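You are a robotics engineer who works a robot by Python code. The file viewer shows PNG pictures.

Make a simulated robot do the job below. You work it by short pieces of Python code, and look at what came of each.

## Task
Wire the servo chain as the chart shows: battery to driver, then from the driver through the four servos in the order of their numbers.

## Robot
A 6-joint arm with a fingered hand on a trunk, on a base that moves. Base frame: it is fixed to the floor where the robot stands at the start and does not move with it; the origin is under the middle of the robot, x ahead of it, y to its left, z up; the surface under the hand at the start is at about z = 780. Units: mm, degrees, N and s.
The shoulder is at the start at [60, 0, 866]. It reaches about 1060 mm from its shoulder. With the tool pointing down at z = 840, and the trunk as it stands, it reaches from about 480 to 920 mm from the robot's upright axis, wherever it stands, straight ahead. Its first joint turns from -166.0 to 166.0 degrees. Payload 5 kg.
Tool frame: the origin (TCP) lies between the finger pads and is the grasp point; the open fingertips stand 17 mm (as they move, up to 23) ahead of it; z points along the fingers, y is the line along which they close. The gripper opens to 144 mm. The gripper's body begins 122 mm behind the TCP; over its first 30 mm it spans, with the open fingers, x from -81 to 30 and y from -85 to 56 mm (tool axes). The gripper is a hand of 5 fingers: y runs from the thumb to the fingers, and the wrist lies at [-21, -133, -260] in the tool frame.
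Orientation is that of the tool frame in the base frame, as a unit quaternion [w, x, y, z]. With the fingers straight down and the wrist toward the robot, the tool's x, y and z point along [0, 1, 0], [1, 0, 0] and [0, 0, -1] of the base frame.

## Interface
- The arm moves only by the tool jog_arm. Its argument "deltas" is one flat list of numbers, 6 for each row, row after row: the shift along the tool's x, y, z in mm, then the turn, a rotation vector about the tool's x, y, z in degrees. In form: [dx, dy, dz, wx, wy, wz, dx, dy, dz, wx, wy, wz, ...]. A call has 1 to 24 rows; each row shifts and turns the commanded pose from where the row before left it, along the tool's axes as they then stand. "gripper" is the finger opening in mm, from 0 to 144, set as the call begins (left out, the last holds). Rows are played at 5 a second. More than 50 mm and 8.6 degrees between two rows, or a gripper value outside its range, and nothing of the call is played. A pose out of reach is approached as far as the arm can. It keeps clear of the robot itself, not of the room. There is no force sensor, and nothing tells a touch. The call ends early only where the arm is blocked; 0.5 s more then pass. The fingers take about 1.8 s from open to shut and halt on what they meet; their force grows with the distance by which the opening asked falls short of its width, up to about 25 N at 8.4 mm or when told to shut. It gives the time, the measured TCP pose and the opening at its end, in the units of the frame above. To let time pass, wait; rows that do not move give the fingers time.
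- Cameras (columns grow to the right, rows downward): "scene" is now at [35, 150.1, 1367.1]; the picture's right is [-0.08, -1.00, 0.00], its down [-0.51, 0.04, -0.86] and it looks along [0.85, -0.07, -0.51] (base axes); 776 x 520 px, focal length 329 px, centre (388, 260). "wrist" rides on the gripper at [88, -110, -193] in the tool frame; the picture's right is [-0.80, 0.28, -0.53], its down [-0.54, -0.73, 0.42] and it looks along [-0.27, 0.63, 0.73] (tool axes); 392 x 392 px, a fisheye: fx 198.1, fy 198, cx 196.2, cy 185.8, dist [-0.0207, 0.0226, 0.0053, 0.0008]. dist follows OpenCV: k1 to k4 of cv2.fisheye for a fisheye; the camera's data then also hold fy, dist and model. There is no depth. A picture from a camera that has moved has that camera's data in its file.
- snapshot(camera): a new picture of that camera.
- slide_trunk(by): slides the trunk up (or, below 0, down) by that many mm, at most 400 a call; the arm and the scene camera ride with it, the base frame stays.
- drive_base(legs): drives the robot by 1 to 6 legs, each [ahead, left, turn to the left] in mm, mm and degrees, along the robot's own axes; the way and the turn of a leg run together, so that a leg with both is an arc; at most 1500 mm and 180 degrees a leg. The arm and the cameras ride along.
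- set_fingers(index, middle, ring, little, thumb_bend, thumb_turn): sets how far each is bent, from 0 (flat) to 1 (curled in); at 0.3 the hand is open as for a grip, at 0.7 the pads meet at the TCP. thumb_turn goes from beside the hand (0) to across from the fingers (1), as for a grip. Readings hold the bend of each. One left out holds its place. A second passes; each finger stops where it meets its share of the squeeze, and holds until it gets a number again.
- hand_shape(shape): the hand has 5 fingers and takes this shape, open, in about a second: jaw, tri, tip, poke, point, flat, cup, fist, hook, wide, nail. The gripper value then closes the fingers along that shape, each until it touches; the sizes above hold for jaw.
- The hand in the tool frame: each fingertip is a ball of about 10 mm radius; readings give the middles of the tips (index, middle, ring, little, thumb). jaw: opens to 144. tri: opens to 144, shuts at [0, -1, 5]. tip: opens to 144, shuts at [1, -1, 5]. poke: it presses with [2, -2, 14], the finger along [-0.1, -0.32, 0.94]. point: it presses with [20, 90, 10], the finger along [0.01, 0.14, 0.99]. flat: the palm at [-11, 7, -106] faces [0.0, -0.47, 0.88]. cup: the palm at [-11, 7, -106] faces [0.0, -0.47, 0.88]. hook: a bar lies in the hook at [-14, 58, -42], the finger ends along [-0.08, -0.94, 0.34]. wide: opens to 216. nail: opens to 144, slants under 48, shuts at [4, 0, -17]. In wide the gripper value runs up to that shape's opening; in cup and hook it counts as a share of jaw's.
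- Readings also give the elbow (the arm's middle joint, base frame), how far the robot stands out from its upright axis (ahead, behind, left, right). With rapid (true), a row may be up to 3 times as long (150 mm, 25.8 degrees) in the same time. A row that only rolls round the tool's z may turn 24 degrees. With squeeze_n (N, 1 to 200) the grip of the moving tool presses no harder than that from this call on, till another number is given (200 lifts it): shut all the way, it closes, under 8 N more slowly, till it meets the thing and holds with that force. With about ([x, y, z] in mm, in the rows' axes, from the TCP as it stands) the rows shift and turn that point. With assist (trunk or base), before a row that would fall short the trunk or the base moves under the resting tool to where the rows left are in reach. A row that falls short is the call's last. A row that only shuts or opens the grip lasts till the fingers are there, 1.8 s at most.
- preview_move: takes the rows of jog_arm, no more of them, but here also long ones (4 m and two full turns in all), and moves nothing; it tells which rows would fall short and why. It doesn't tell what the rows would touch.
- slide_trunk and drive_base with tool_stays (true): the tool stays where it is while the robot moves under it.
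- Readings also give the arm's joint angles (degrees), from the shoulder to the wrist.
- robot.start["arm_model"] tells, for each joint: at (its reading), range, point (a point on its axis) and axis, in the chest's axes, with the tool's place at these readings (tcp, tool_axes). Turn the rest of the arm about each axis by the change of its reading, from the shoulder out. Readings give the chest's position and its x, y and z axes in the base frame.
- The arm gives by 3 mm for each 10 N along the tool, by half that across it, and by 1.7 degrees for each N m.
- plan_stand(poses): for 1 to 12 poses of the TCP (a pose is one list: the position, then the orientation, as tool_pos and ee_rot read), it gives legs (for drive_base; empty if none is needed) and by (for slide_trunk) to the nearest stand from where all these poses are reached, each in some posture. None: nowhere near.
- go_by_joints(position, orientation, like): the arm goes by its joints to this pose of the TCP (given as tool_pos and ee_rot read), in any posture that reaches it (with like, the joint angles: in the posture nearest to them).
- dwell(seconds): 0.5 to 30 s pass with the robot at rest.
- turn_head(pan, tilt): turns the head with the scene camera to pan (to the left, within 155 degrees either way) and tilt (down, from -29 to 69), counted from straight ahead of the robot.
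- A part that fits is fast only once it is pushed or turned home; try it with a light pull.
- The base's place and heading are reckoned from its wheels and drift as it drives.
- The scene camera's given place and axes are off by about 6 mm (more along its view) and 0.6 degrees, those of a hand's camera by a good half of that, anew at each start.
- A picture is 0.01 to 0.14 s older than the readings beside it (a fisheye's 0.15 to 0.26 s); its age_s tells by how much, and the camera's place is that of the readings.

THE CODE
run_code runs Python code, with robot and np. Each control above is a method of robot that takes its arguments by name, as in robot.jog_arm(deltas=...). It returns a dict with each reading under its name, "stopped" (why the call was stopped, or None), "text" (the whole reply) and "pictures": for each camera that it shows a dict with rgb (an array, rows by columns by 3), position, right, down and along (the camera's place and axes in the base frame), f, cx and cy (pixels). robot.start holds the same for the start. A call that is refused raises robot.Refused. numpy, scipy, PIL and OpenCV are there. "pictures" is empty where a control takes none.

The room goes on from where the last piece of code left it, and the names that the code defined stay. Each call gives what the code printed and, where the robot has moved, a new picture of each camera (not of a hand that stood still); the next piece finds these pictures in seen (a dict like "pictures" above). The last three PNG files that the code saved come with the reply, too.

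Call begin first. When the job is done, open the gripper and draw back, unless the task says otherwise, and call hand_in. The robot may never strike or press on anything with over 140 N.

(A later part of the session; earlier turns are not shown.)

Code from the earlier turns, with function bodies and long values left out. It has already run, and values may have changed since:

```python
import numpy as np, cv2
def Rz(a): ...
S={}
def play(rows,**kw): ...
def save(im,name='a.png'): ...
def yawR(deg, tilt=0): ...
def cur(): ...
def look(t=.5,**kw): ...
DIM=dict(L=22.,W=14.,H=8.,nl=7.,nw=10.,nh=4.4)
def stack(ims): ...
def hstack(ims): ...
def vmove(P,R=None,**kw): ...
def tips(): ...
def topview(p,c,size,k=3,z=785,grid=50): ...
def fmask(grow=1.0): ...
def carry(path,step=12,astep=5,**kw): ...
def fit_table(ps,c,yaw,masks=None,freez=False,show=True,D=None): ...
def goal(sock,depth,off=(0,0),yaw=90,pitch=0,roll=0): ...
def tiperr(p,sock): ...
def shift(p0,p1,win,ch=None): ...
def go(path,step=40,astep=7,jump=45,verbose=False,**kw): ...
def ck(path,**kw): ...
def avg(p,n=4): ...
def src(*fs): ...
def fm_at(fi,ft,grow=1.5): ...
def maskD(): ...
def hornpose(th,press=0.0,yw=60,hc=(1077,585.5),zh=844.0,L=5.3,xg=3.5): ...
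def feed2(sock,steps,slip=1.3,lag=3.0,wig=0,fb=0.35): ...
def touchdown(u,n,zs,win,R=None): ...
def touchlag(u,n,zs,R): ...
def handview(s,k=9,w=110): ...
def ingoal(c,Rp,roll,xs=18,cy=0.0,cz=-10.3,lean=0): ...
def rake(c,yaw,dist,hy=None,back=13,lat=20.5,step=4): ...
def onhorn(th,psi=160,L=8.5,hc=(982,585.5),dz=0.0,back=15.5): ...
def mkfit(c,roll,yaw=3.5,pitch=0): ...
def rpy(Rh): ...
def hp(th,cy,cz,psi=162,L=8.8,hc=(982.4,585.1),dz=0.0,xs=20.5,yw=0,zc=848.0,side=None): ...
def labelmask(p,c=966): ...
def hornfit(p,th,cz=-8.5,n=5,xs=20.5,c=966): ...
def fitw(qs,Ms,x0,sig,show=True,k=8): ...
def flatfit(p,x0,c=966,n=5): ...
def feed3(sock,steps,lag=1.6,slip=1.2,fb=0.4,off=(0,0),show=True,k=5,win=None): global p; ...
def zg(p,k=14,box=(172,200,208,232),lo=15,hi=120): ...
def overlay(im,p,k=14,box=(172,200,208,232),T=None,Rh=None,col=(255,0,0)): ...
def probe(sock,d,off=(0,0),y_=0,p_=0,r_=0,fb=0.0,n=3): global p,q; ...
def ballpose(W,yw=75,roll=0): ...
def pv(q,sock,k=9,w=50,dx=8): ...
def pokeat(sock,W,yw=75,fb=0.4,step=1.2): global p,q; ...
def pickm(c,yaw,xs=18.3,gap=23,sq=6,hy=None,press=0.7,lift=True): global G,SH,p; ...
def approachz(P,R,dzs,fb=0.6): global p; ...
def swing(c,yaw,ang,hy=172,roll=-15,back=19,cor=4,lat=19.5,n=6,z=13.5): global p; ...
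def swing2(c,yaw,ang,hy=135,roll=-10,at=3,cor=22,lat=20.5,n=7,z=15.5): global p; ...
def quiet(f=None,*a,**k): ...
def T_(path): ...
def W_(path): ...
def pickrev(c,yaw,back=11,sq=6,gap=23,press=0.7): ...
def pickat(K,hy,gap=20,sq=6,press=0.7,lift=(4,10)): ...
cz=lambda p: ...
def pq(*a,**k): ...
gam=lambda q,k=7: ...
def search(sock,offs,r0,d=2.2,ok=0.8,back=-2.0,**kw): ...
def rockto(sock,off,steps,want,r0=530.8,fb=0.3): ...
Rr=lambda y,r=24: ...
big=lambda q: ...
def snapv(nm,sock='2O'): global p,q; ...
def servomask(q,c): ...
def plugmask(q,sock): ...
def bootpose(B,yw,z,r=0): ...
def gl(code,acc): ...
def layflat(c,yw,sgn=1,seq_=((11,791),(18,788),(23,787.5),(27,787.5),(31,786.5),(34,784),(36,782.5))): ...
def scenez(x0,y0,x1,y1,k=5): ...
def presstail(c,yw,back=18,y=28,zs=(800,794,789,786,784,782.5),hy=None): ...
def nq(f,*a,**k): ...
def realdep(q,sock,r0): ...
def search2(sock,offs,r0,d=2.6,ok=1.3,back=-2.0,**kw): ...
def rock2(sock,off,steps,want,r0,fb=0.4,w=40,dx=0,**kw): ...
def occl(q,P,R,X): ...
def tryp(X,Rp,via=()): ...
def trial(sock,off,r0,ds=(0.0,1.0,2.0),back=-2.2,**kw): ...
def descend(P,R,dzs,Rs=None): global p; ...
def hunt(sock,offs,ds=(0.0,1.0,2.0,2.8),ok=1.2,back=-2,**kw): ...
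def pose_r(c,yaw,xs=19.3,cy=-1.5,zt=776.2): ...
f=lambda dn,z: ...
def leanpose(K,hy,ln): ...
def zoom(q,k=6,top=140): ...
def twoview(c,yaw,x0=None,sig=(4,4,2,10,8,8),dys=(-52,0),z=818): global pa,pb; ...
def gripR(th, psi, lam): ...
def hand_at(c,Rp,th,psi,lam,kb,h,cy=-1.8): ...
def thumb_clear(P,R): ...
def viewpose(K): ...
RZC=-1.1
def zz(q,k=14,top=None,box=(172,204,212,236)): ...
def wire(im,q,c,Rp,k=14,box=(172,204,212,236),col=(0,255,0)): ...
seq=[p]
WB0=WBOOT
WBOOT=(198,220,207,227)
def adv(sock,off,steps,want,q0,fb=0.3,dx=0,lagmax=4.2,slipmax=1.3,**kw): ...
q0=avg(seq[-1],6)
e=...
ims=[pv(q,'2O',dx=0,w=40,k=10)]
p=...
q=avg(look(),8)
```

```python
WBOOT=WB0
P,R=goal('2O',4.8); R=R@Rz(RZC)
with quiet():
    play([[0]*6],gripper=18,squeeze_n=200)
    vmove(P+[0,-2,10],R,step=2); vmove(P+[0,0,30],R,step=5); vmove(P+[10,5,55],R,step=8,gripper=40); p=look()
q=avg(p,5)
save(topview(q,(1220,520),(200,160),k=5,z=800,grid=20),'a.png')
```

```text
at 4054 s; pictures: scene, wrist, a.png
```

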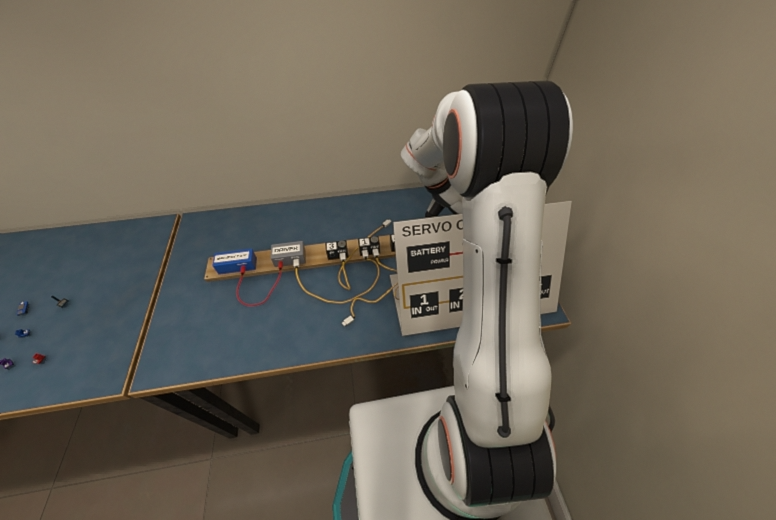

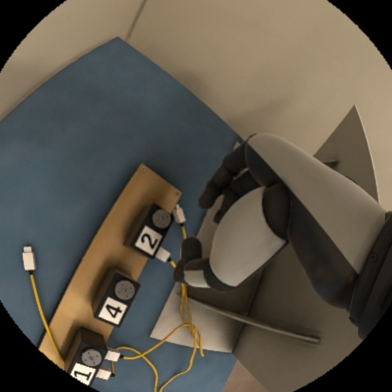

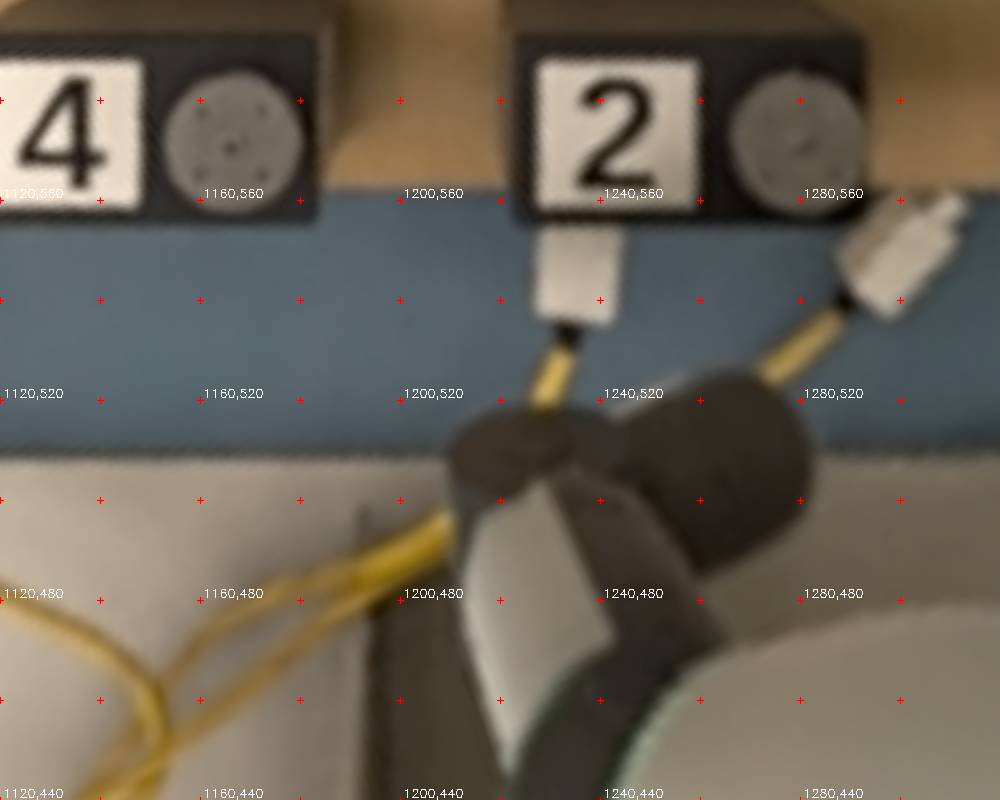

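```python
path=[(np.array([1275,575,900]),R),(np.array([1235,580,905]),yawR(95)),(np.array([1190,575,900]),yawR(140))]
print(W_([(P_-S['bias'],R_) for P_,R_ in path[:2]]),W_([(P_-S['bias'],R_) for P_,R_ in path]))
def crop(q,box,k=5,top=None,g=0.7):
    x0,y0,x1,y1=box; im=q['rgb'][y0:y1,x0:x1].astype(float); top=top or np.percentile(im,99.5)
    return cv2.resize((255*(im/top).clip(0,1)**g).astype(np.uint8),None,fx=k,fy=k,interpolation=cv2.INTER_CUBIC)
qa=q
with quiet(): ok=go([(P_-S['bias'],R_) for P_,R_ in path[:1]]+[(np.array([1300,590,905])-S['bias'],yawR(100))],step=15,astep=4); p=look()
qb=avg(p,5); print(ok)
save(hstack([crop(qa,(110,240,240,392),k=6),crop(qb,(110,240,240,392),k=6)]),'a.png')
```

```text
(True, 0.0, {}) (True, 0.0, {'chart': (11, 'palm')})
True
at 4057 s; pictures: scene, wrist, a.png
```

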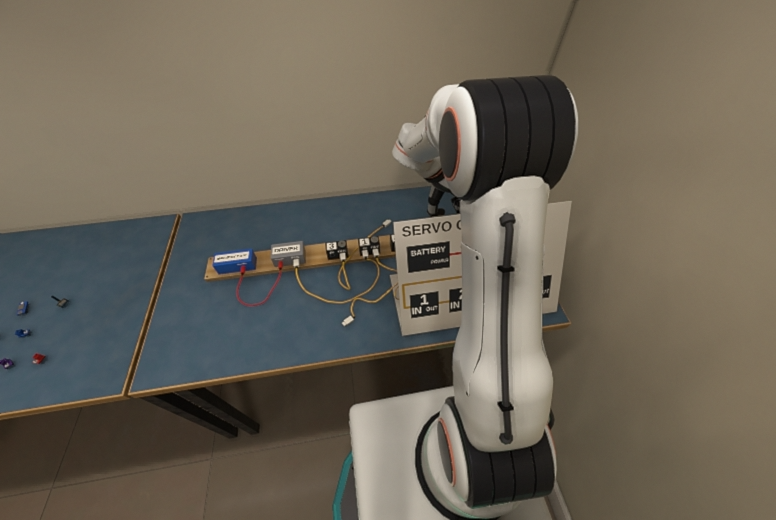

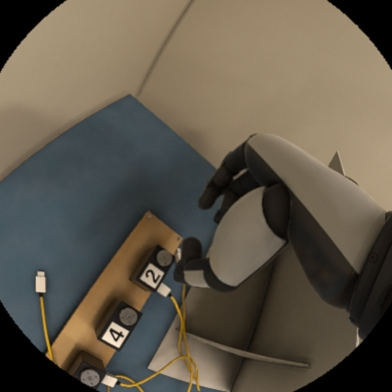

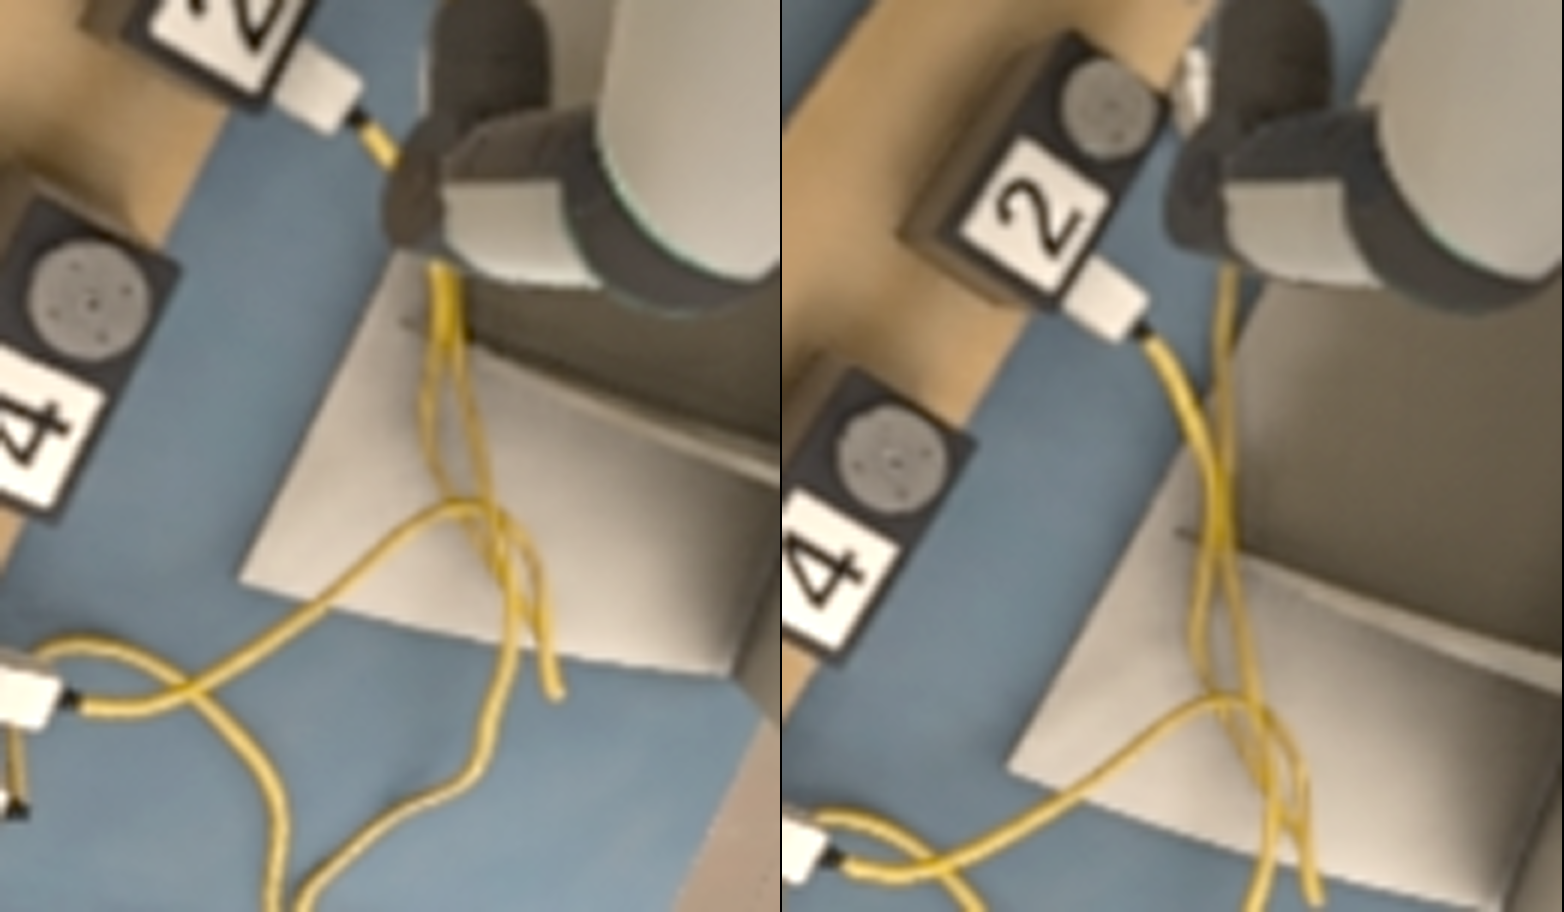

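```python
path=[(np.array([1150,600,920]),yawR(100)),(np.array([1010,590,930]),yawR(125)),(np.array([980,500,910]),yawR(150)),(np.array([985,400,850]),yawR(165))]
print(W_(path))
with quiet():
    ok=go(path,step=30,astep=6); p=look()
print(ok,p['nf'],p['Pv'].round(1)); S['bias']=p['Pv']-S['cmd'][0]
q=avg(p,4)
save(topview(q,(990,420),(200,200),k=4.5,z=784,grid=20),'a.png')
```

```text
(True, 0.0, {})
True 9 [983.7 395.8 853.5]
at 4064 s; pictures: scene, wrist, a.png
```

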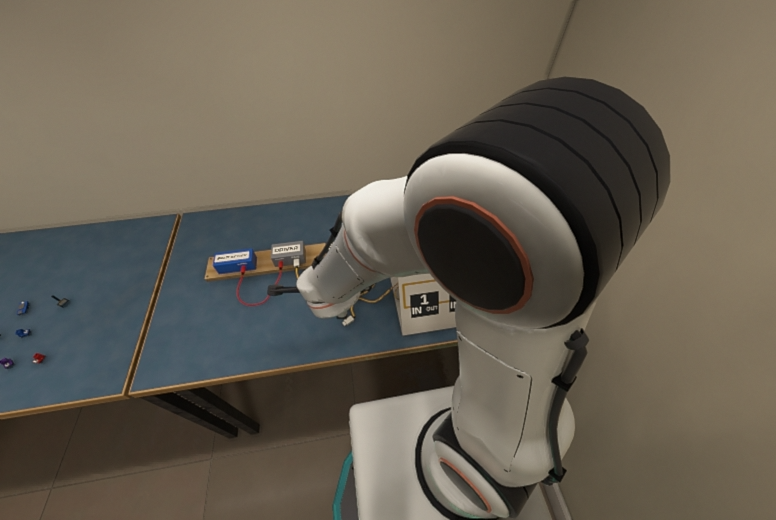

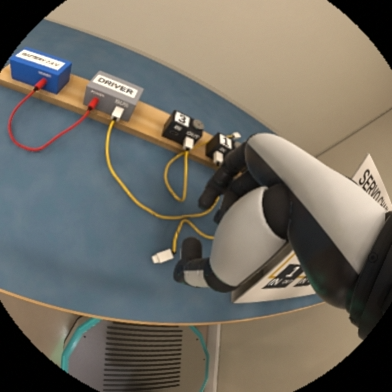

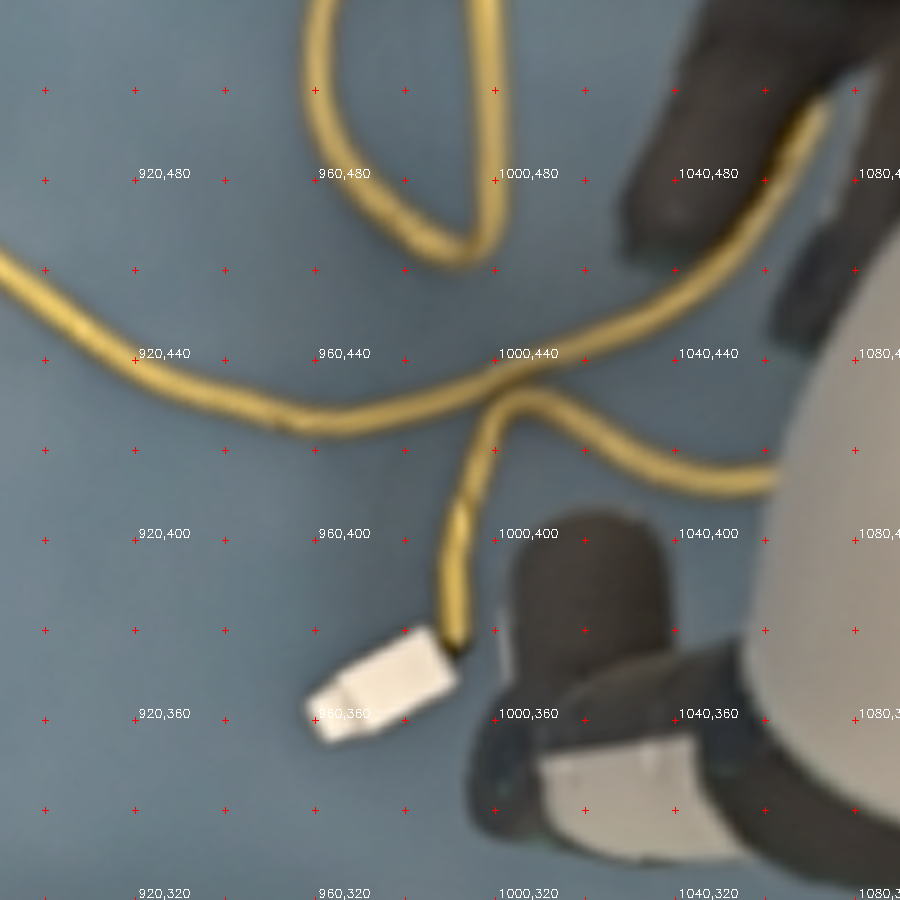

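```python
x=twoview((968,363),208,dys=(-70,-30),z=826)
a=np.radians(x[3]); K=np.array([x[0],x[1],783.1])-11*np.array([np.cos(a),np.sin(a),0])
for hy in (190,196,202,206):
    for ln in (0,8,15):
        P,R=leanpose(K,hy,ln); print(hy,ln,W_([(P+[0,0,40]-S['bias'],R),(P-S['bias'],R)]))
```

```text
refused -30 (False, 16.1, {})
[967.62 363.61 782.3  209.85   2.95  -2.79] cost 206.0 570
[967.65 363.62 782.24 209.88   3.04  -2.86] cost 205.0 570
190 0 (False, 12.2, {})
190 8 (False, 4.4, {})
190 15 (True, 0.0, {})
196 0 (False, 13.4, {})
196 8 (False, 7.9, {})
196 15 (False, 1.7, {})
202 0 (False, 19.9, {})
202 8 (False, 10.3, {})
202 15 (False, 6.7, {})
206 0 (False, 26.3, {})
206 8 (False, 12.0, {})
206 15 (False, 9.5, {})
at 4066 s; pictures: scene, wrist, f.png
```

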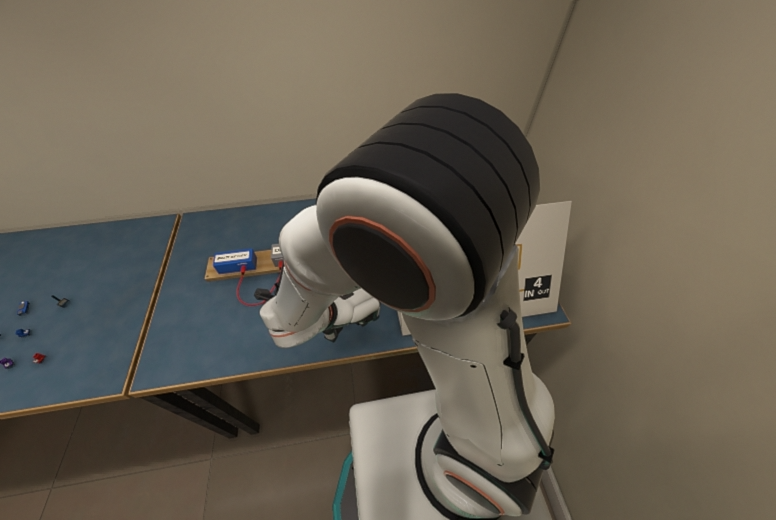

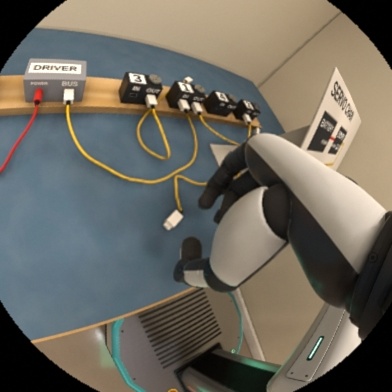

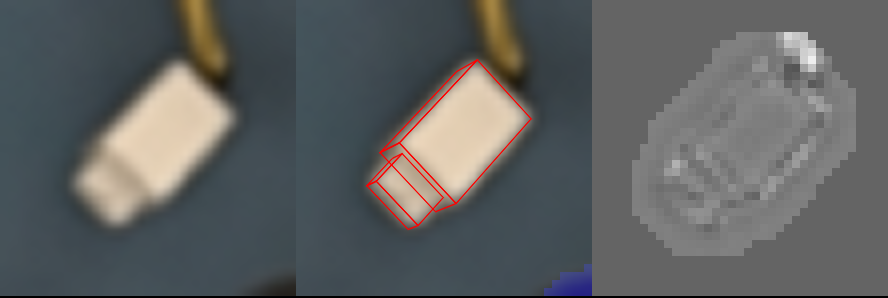

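```python
src(pickrev)
P,R=leanpose(K,30,0)
path=[(np.array([975,385,850])-S['bias'],yawR(100)),(P+[0,0,55]-S['bias'],yawR(60)),(P+[0,0,40]-S['bias'],R),(P-S['bias'],R)]
print(W_(path)); 
for l in ck(path)[1]: print(l)
```

```text
def pickrev (c, yaw, back=11, sq=6, gap=23, press=0.7) :
    R=yawR(((yaw+180)-1.5)); a=np.radians(yaw); K=(np.array([c[0],c[1],783.1])-(back*np.array([np.cos(a),np.sin(a),0]))); P=(K-(R@np.array((4.5, -1, -7.8)))); BEFORE_WITH; quiet(); vmove((P+(0, 0, 25)),R,step=10,astep=4,gripper=gap,squeeze_n=200); p=look(); S['bias']=(p['Pv']-S['cmd'][0]); vmove((P+(0, 0, 10)),R,step=5); p=look(); S['bias']=(p['Pv']-S['cmd'][0]); None(None,None); L570:; print('nf',p['nf'],(p['Pv']-P).round(1)); ims=[cv2.resize(p['rgb'][(175:275,140:240)],None,fx=4,fy=4,interpolation=cv2.INTER_CUBIC)]; BEFORE_WITH; quiet(); vmove((P+(0, 0, 3)),R,step=3); None(None,None); L814:; z0=(cur()[0][2]-S['cmd'][0][2]); L882:<(1.5, 0.3, -0.7, -1.7, -2.7)>; dz=next((1.5, 0.3, -0.7, -1.7, -2.7)) else L1172; BEFORE_WITH; quiet(); vmove((P+[0,0,dz]),R,step=1.5); p=look(); None(None,None); L980:; lag=((cur()[0][2]-S['cmd'][0][2])-z0); print(dz,(p['Pv']-P).round(2),('lag %.2f'%lag),p['nf']); if_true (dz<=(-press+0.01)) ->L1152; goto L882; L1152:; if_true (lag>0.9) ->L1168; goto L882; L1168:; goto L1176; L1172:; L1176:; ims.append(cv2.resize(p['rgb'][(175:275,140:240)],None,fx=4,fy=4,interpolation=cv2.INTER_CUBIC)); play([([0]*6)],gripper=0,squeeze_n=sq); print('gap',S['r']['finger_gap']); BEFORE_WITH; quiet(); rel((0, 0, 4),step=2); rel((0, 0, 10),step=4); p=look(); None(None,None); L1478:; print('gap',S['r']['finger_gap']); ims.append(cv2.resize(p['rgb'][(175:275,140:240)],None,fx=4,fy=4,interpolation=cv2.INTER_CUBIC)); save(hstack(ims),'a.png'); return p; PUSH_EXC_INFO; WITH_EXCEPT_START;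 if_true ? ->L1714; RERAISE; L1714:; POP_EXCEPT; goto L570; POP_EXCEPT; RERAISE; PUSH_EXC_INFO; WITH_EXCEPT_START; if_true ? ->L1750; RERAISE; L1750:; POP_EXCEPT; goto L814; POP_EXCEPT; RERAISE; PUSH_EXC_INFO; WITH_EXCEPT_START; if_true ? ->L1786; RERAISE; L1786:; POP_EXCEPT; goto L980; POP_EXCEPT; RERAISE; PUSH_EXC_INFO; WITH_EXCEPT_START; if_true ? ->L1822; RERAISE; L1822:; POP_EXCEPT; goto L1478; POP_EXCEPT; RERAISE
(True, 0.0, {})
[976. 389. 847.] q [-41.  24. 119. -56.  74. 124.] err 0.0 jump 6
  [976. 370. 827.] q [-36.  33. 108. -41.  88. 139.] err 0.0 jump 4
  [976. 370. 812.] q [-29.  38. 102. -28.  92. 152.] err 0.0 jump 5
  [976. 370. 772.] q [-29.  42. 102. -26.  87. 154.] err 0.0 jump 5
  {'table': (19, 'knuckles'), 'board': (103, 'cam'), 'wall': (320, 'cam'), 'rwall': (327, 'upper'), 'chart': (38, 'knuckles')} True
at 4066 s; pictures: none, as the robot has not moved
```

```python
with quiet(): ok=go(path[:3],step=20,astep=6); p=look()
S['bias']=p['Pv']-S['cmd'][0]; print(ok,p['nf'])
if ok:
    SH=[]; c_,y_=fit_table([avg(p,3)],(x[0],x[1],783.2),x[3],[fmask(2)],D=DIM,show=SH); save(stack(SH),'f.png')
    p=nq(pickrev,c_,y_,back=11,sq=9,gap=24)
```

```text
True 0
fit [967.65 364.69 783.2  209.  ] rms 10.5
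nf 0 [-0.6  1.1 10. ]
1.5 [ 1.11 -1.52  2.28] lag 1.50 0
0.3 [ 0.   -1.14  2.4 ] lag 0.40 0
-0.7 [ 1.72 -0.74  0.97] lag 1.10 0
gap 7.9
gap 7.7
at 4082 s; pictures: scene, wrist, f.png, a.png
```

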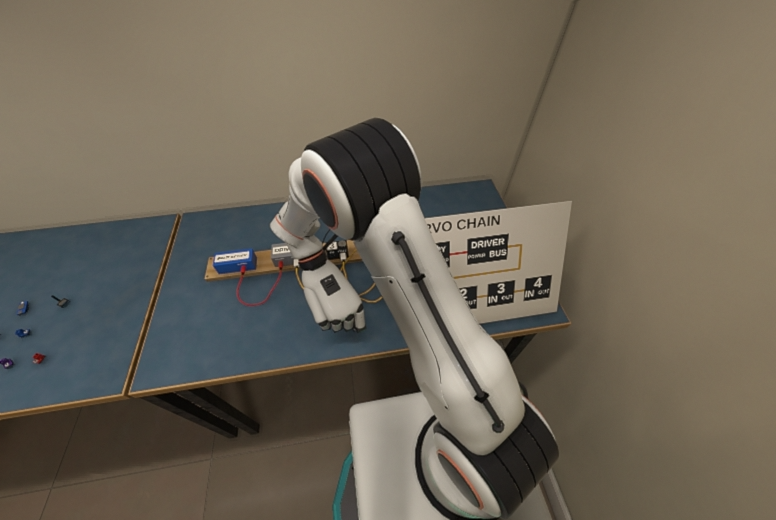

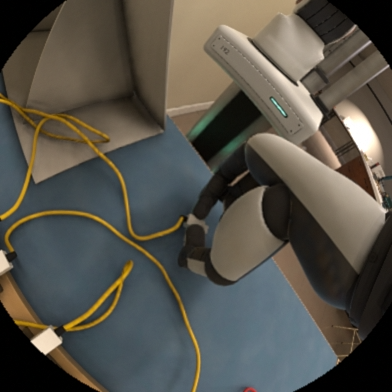

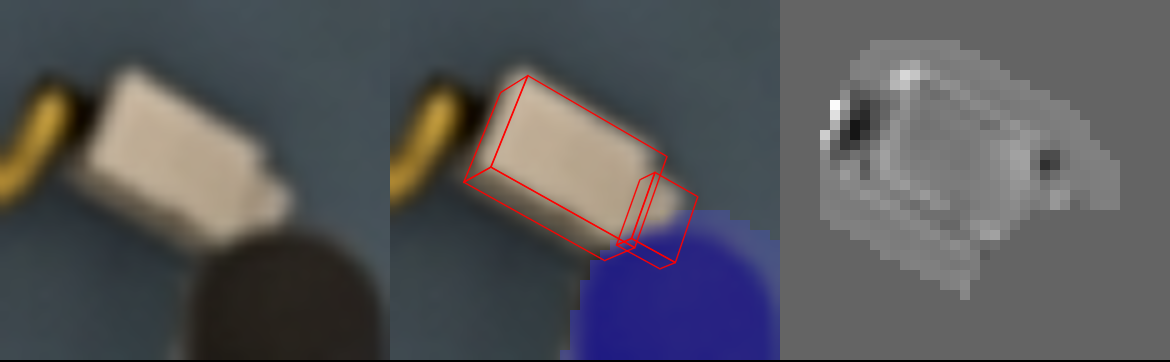

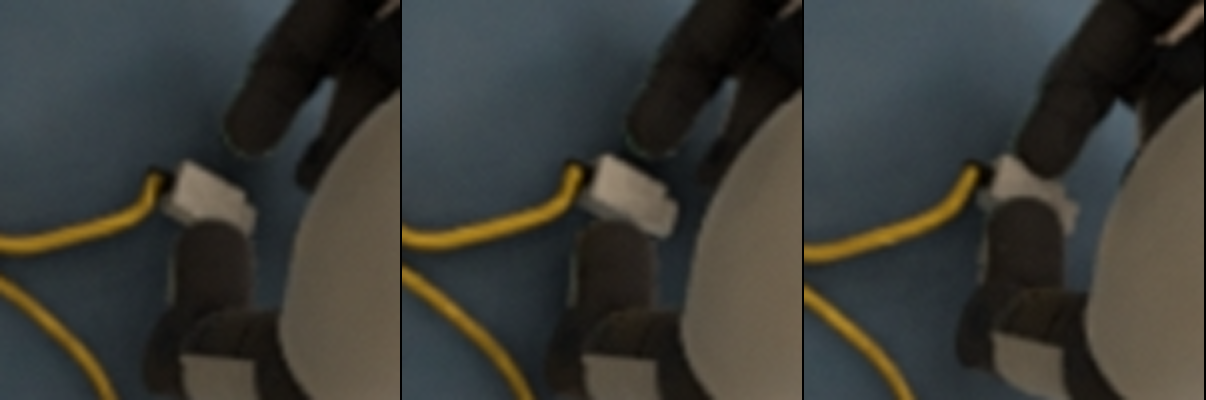

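```python
path=[((990,420,860),yawR(40)),((1005,500,960),yawR(55)),((1030,570,1070),yawR(70)),((1090,600,1170),yawR(80)),((1150,600,1240),yawR(90)),((1150,590,1290),yawR(90))]
pp=[(np.array(P_)-S['bias'],R_) for P_,R_ in path]
print(W_(pp))
ims=[]
if W_(pp)[0]:
  for P_,R_ in path:
    with quiet(): ok=carry([(P_,R_)],step=12,astep=3); p=look()
    print(P_,ok,S['r']['finger_gap']); ims.append(crop(p,(20,120,292,392),k=2))
    if not ok: break
save(stack([hstack(ims[:3]),hstack(ims[3:])]),'a.png')
```

```text
(True, 0.0, {})
(990, 420, 860) True 7.8
(1005, 500, 960) True 8.2
(1030, 570, 1070) True 7.9
(1090, 600, 1170) True 7.9
(1150, 600, 1240) True 8.4
(1150, 590, 1290) True 8.4
at 4100 s; pictures: scene, wrist, a.png
```

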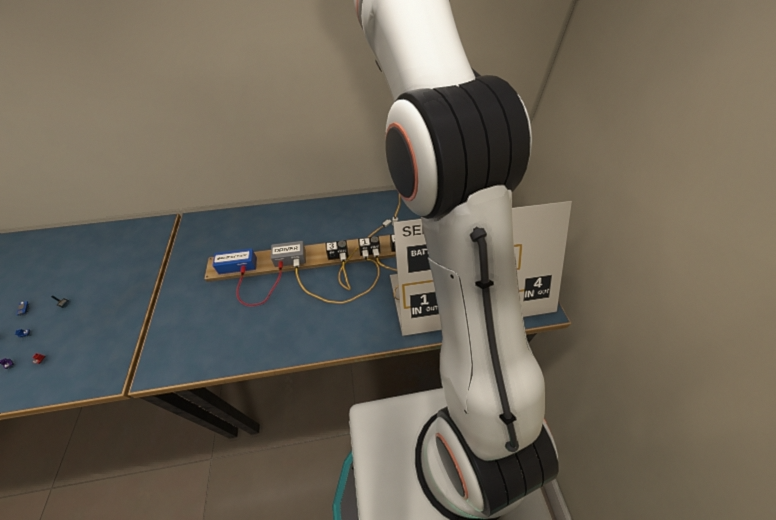

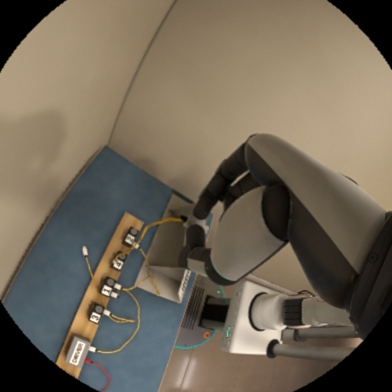

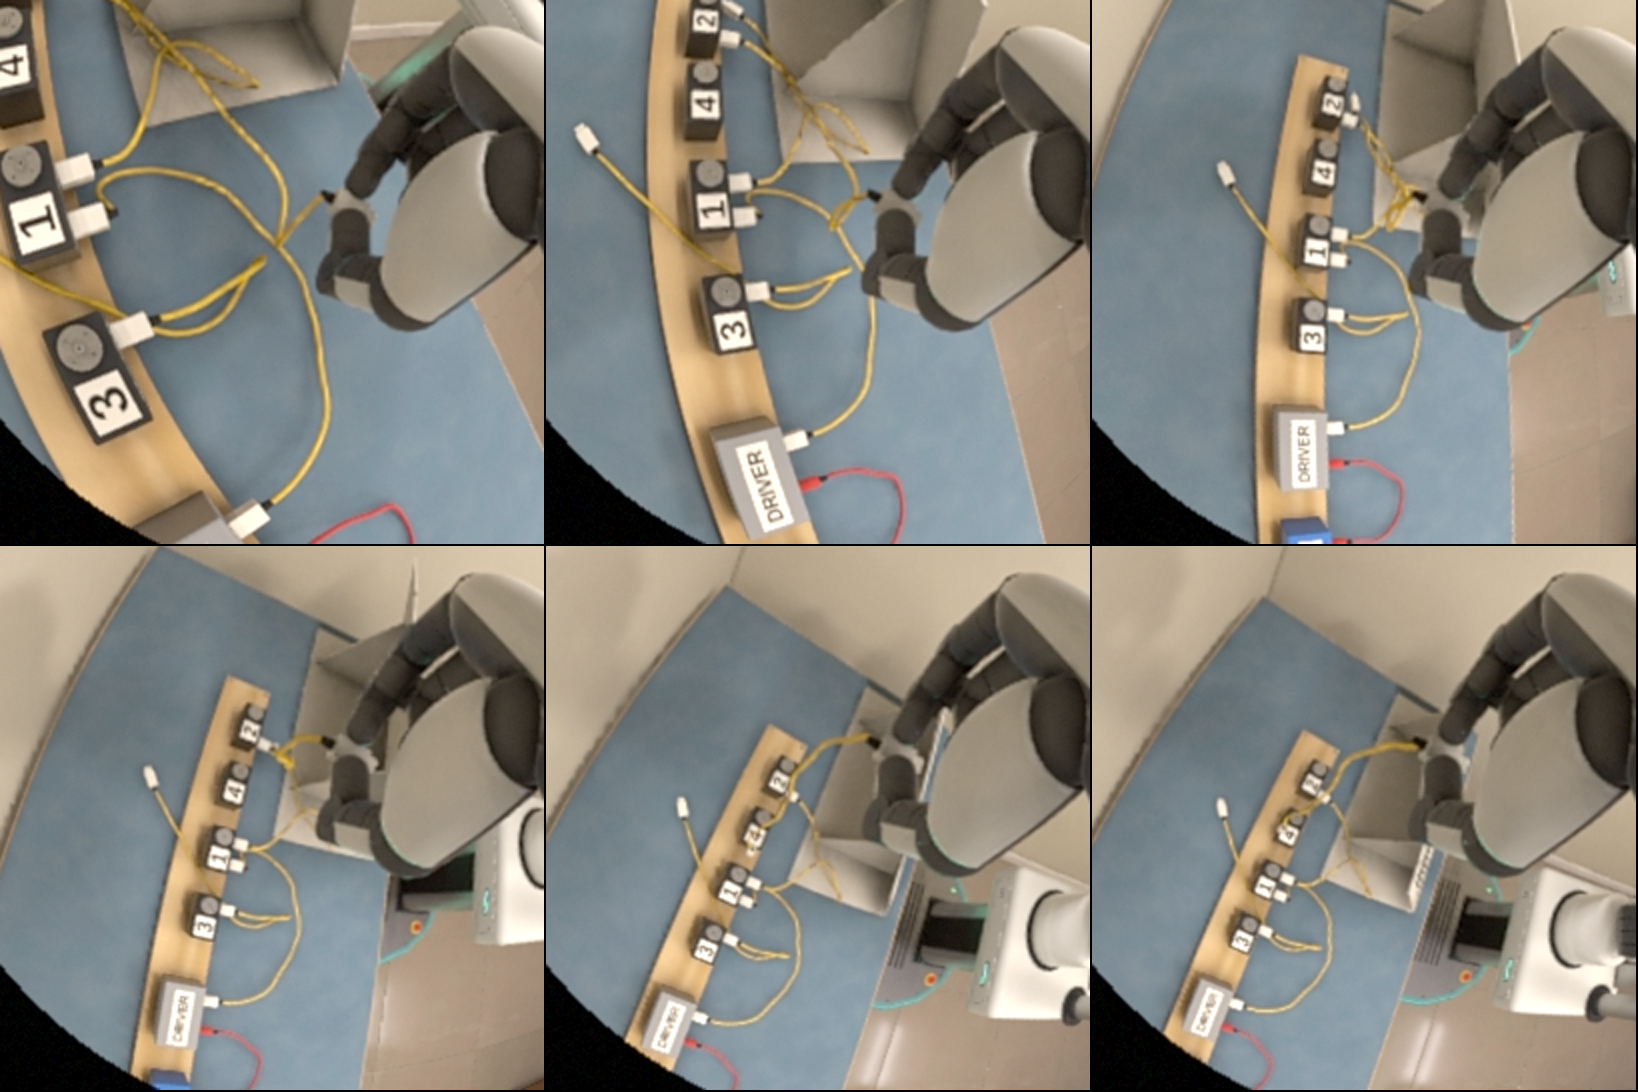

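```python
path=[((1010,570,1300),yawR(75)),((985,365,1270),yawR(55)),((985,355,1185),yawR(45)),((900,350,1120),yawR(35)),((790,345,1000),yawR(25)),((680,345,880),yawR(15)),((590,345,800),yawR(10))]
pp=[(np.array(P_)-S['bias'],R_) for P_,R_ in path]
print(W_(pp))
for l in ck(pp)[1]: print(l)
```

```text
(False, 40.2, {})
[1014.  573. 1300.] q [ -25.   30.   44. -110.  164.   40.] err 35.9 jump 19
  [ 989.  368. 1270.] q [-34.   2.  84. -91. 164.  79.] err 40.2 jump 10
  [ 989.  358. 1185.] q [-32.   8.  88. -83. 164.  91.] err 24.4 jump 6
  [ 904.  353. 1120.] q [-37.  19.  83. -63. 154. 118.] err 0.0 jump 16
  [ 794.  348. 1000.] q [-43.  35.  77. -36. 131. 150.] err 0.0 jump 10
  [684. 348. 880.] q [-48.  55.  60. -22. 120. 169.] err 0.0 jump 6
  [594. 348. 800.] q [-51.  85.  16. -26. 136. 172.] err 3.3 jump 22
  {'table': (47, 'knuckles'), 'board': (152, 'cam'), 'wall': (145, 'cam'), 'rwall': (329, 'upper'), 'chart': (222, 'knuckles')} False
at 4100 s; pictures: none, as the robot has not moved
```

```python
path=[((1030,575,1295),yawR(112)),((985,370,1270),yawR(110)),((985,355,1185),yawR(95)),((900,350,1120),yawR(70)),((790,345,1000),yawR(55)),((690,345,885),yawR(45)),((610,345,805),yawR(40))]
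pp=[(np.array(P_)-S['bias'],R_) for P_,R_ in path]
w=W_(pp); print(w)
for l in ck(pp)[1]: print(l)
ims=[]
if w[0]:
  for P_,R_ in path:
    with quiet(): ok=carry([(P_,R_)],step=12,astep=3)
    robot.dwell(seconds=0.8)
    print(P_,ok,S['r']['finger_gap']); ims.append(scenez(170,190,430,390,k=2))
    if not ok: break
  save(stack([hstack(ims[1:4]),hstack(ims[4:])]),'a.png')
```

```text
(False, 3.4, {})
[1034.  578. 1295.] q [-24.  22.  55. -84. 129.  38.] err 0.0 jump 6
  [ 989.  373. 1270.] q [-42.  -5.  91. -86. 136.  55.] err 0.0 jump 10
  [ 989.  358. 1185.] q [-42.  -2. 100. -78. 132.  77.] err 0.0 jump 11
  [ 904.  353. 1120.] q [-45.  14.  89. -71. 142.  99.] err 0.0 jump 7
  [ 794.  348. 1000.] q [-49.  34.  78. -52. 133. 126.] err 0.0 jump 8
  [694. 348. 885.] q [-53.  56.  57. -42. 130. 141.] err 0.0 jump 8
  [614. 348. 805.] q [-55.  87.  12. -58. 158. 129.] err 3.4 jump 31
  {'table': (52, 'knuckles'), 'board': (148, 'cam'), 'wall': (172, 'cam'), 'rwall': (329, 'upper'), 'chart': (204, 'knuckles')} False
at 4100 s; pictures: none, as the robot has not moved
```

```python
path=[((1030,575,1295),yawR(112)),((1015,370,1270),yawR(110)),((1015,355,1185),yawR(95)),((930,350,1120),yawR(70)),((820,345,1000),yawR(55)),((720,340,885),yawR(45)),((640,330,800),yawR(35))]
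pp=[(np.array(P_)-S['bias'],R_) for P_,R_ in path]
w=W_(pp); print(w, ck(pp)[1][-2])
ims=[]
if w[0]:
  for P_,R_ in path:
    with quiet(): ok=carry([(P_,R_)],step=12,astep=3)
    robot.dwell(seconds=0.8)
    print(P_,ok,S['r']['finger_gap']); ims.append(scenez(170,190,430,390,k=2))
    if not ok: break
  save(stack([hstack(ims[1:4]),hstack(ims[4:])]),'a.png')
```

```text
(True, 0.0, {})   [644. 333. 800.] q [-54.  70.  43. -33. 127. 153.] err 0.0 jump 13
(1030, 575, 1295) True 7.4
(1015, 370, 1270) True 7.4
(1015, 355, 1185) True 7.0
(930, 350, 1120) True 7.0
(820, 345, 1000) True 7.0
(720, 340, 885) True 7.0
(640, 330, 800) True 7.0
at 4127 s; pictures: scene, wrist, a.png
```

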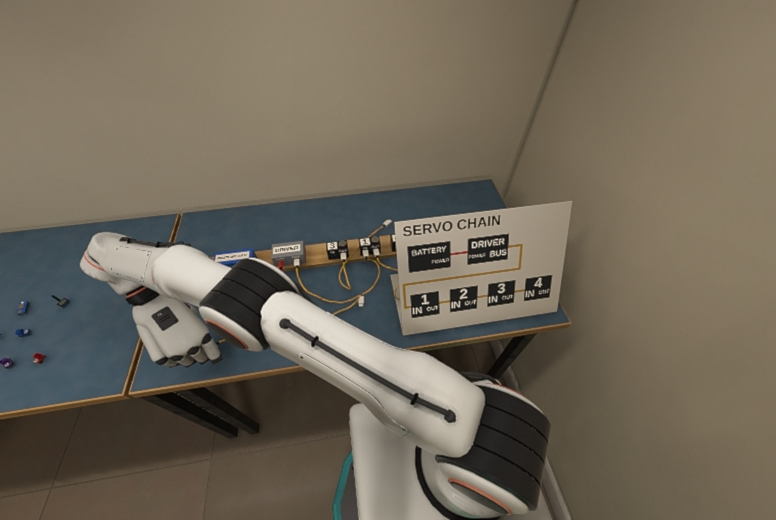

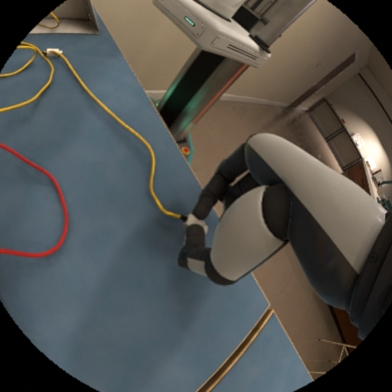

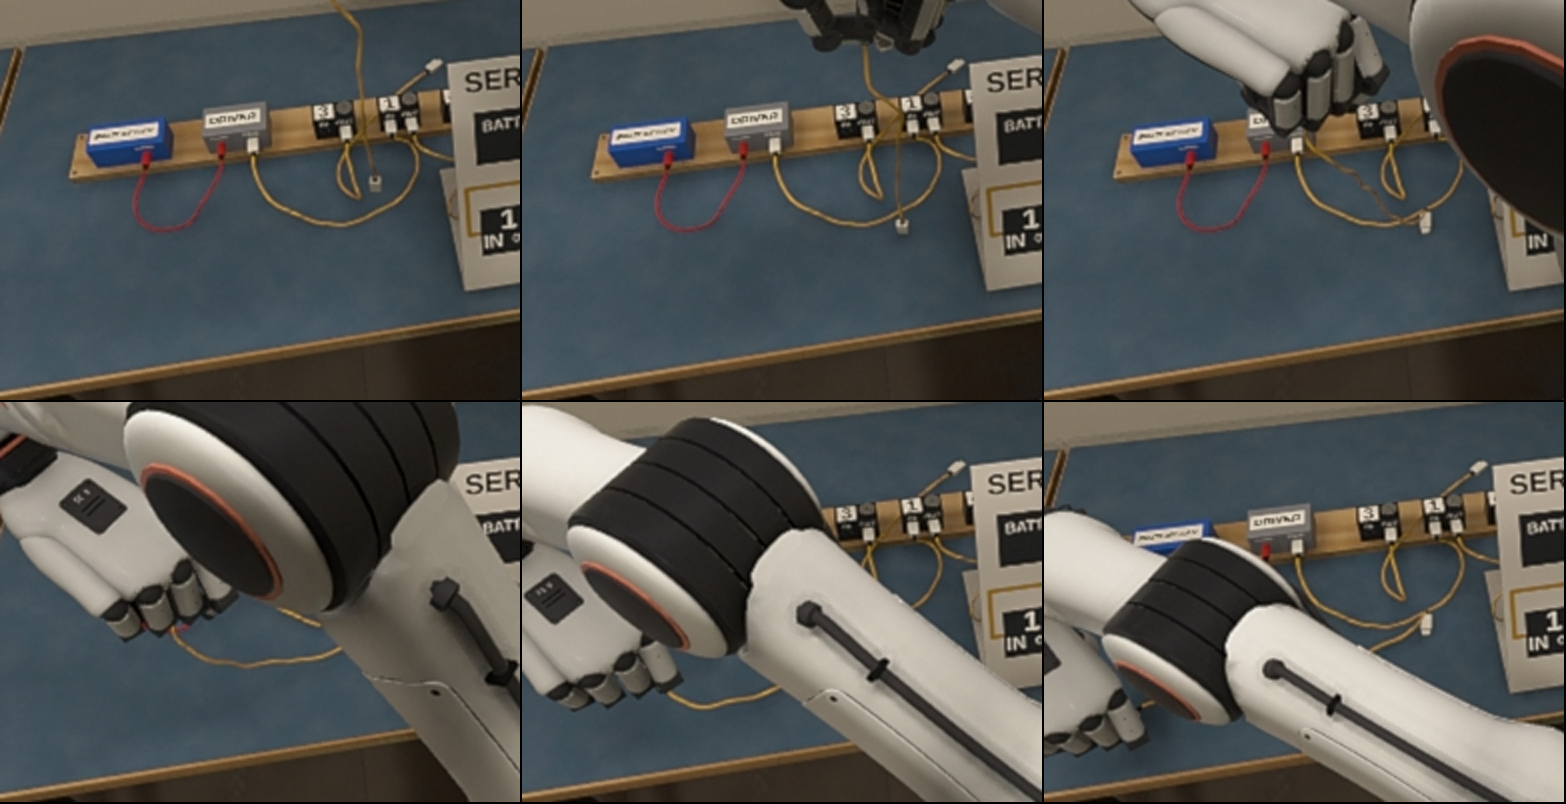

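```python
path=[((615,322,800),yawR(70)),((565,312,798),yawR(100))]
pp=[(np.array(P_)-S['bias'],R_) for P_,R_ in path]
w=W_(pp); print(w, ck(pp)[1])
ims=[]
if w[0]:
  for P_,R_ in path:
    with quiet(): ok=carry([(P_,R_)],step=8,astep=4)
    robot.dwell(seconds=0.8)
    print(P_,ok,S['r']['finger_gap']); ims.append(scenez(280,250,400,350,k=5))
    if not ok: break
  save(hstack(ims),'a.png')
```

```text
(True, 0.0, {}) ['[619. 325. 800.] q [-62.  74.  36. -56. 136. 122.] err 0.0 jump 10', '  [569. 315. 798.] q [-69.  78.  29. -68. 133. 100.] err 0.0 jump 9', "  {'table': (45, 'knuckles'), 'board': (150, 'cam'), 'wall': (356, 'cam'), 'rwall': (329, 'upper'), 'chart': (276, 'upper')} True"]
(615, 322, 800) True 7.0
(565, 312, 798) True 7.3
at 4134 s; pictures: scene, wrist, a.png
```

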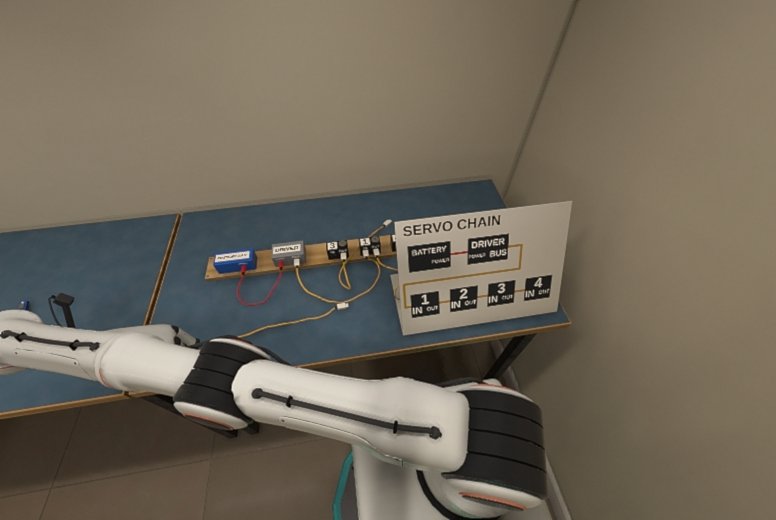

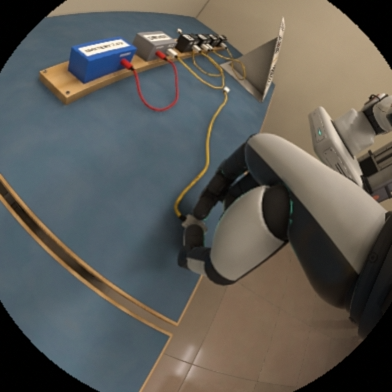

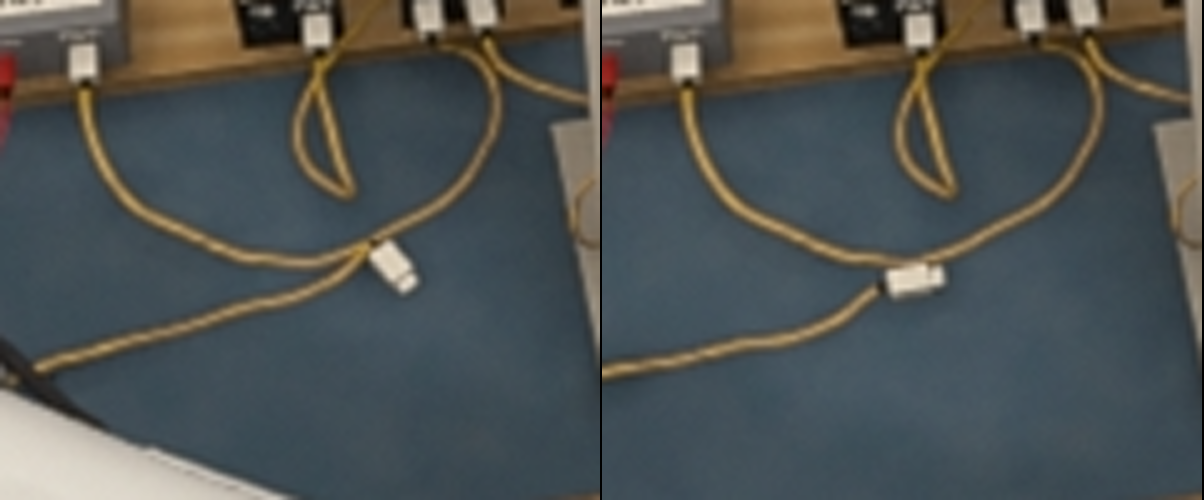

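```python
path=[((515,305,798),yawR(115)),((600,345,795),yawR(70))]
pp=[(np.array(P_)-S['bias'],R_) for P_,R_ in path]
w=W_(pp); print(w, ck(pp)[1])
ims=[]
if w[0]:
  for P_,R_ in path:
    with quiet(): ok=carry([(P_,R_)],step=8,astep=4)
    robot.dwell(seconds=0.8)
    print(P_,ok,S['r']['finger_gap']); ims.append(scenez(260,260,380,360,k=5))
    if not ok: break
  save(hstack(ims),'a.png')
with quiet(): p=look()
print(p['nf'],p['Pv'].round(1),cur()[0].round(1))
```

```text
(False, 8.4, {}) ['[519. 308. 798.] q [-72.  87.  12. -77. 136.  84.] err 6.7 jump 10', '  [604. 348. 795.] q [-61.  87.  12. -75. 158. 101.] err 8.4 jump 5', "  {'table': (42, 'knuckles'), 'board': (168, 'cam'), 'wall': (363, 'cam'), 'rwall': (329, 'upper'), 'chart': (270, 'upper')} False"]
5 [565.9 319.8 798.3] [565.1 318.8 797.2]
at 4134 s; pictures: scene, wrist
```

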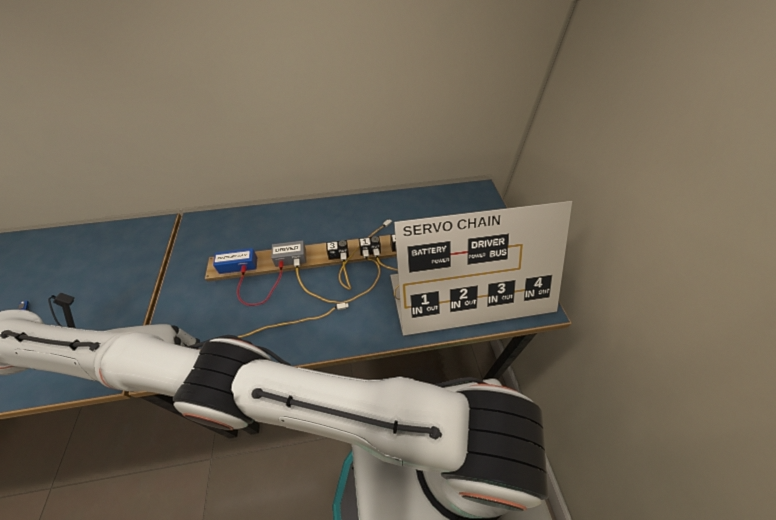

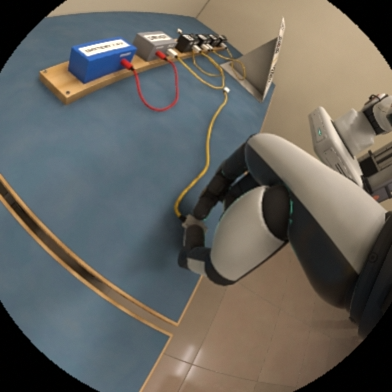

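```python
S['bias']=p['Pv']-S['cmd'][0]
path=[((520,305,798),yawR(130)),((570,325,797),yawR(110)),((640,345,795),yawR(70))]
pp=[(np.array(P_)-S['bias'],R_) for P_,R_ in path]
w=W_(pp); print(w, ck(pp)[1])
ims=[]
if w[0]:
  for P_,R_ in path:
    with quiet(): ok=carry([(P_,R_)],step=8,astep=4)
    robot.dwell(seconds=0.8)
    print(P_,ok,S['r']['finger_gap']); ims.append(scenez(260,260,380,360,k=4))
    if not ok: break
  save(hstack(ims),'a.png')
with quiet(): p=look()
print(p['nf'],p['Pv'].round(1),cur()[0].round(1))
```

```text
(True, 0.0, {}) ['[523. 300. 797.] q [-74.  72.  41. -65. 110.  95.] err 0.0 jump 10', '  [573. 320. 796.] q [-70.  71.  42. -63. 119. 103.] err 0.0 jump 5', '  [643. 340. 794.] q [-60.  70.  44. -52. 128. 125.] err 0.0 jump 7', "  {'table': (42, 'knuckles'), 'board': (159, 'cam'), 'wall': (371, 'cam'), 'rwall': (329, 'upper'), 'chart': (296, 'upper')} True"]
(520, 305, 798) True 6.7
(570, 325, 797) True 6.7
(640, 345, 795) True 5.7
6 [640.7 345.1 796.8] [639.5 344.  798.5]
at 4144 s; pictures: scene, wrist, a.png
```

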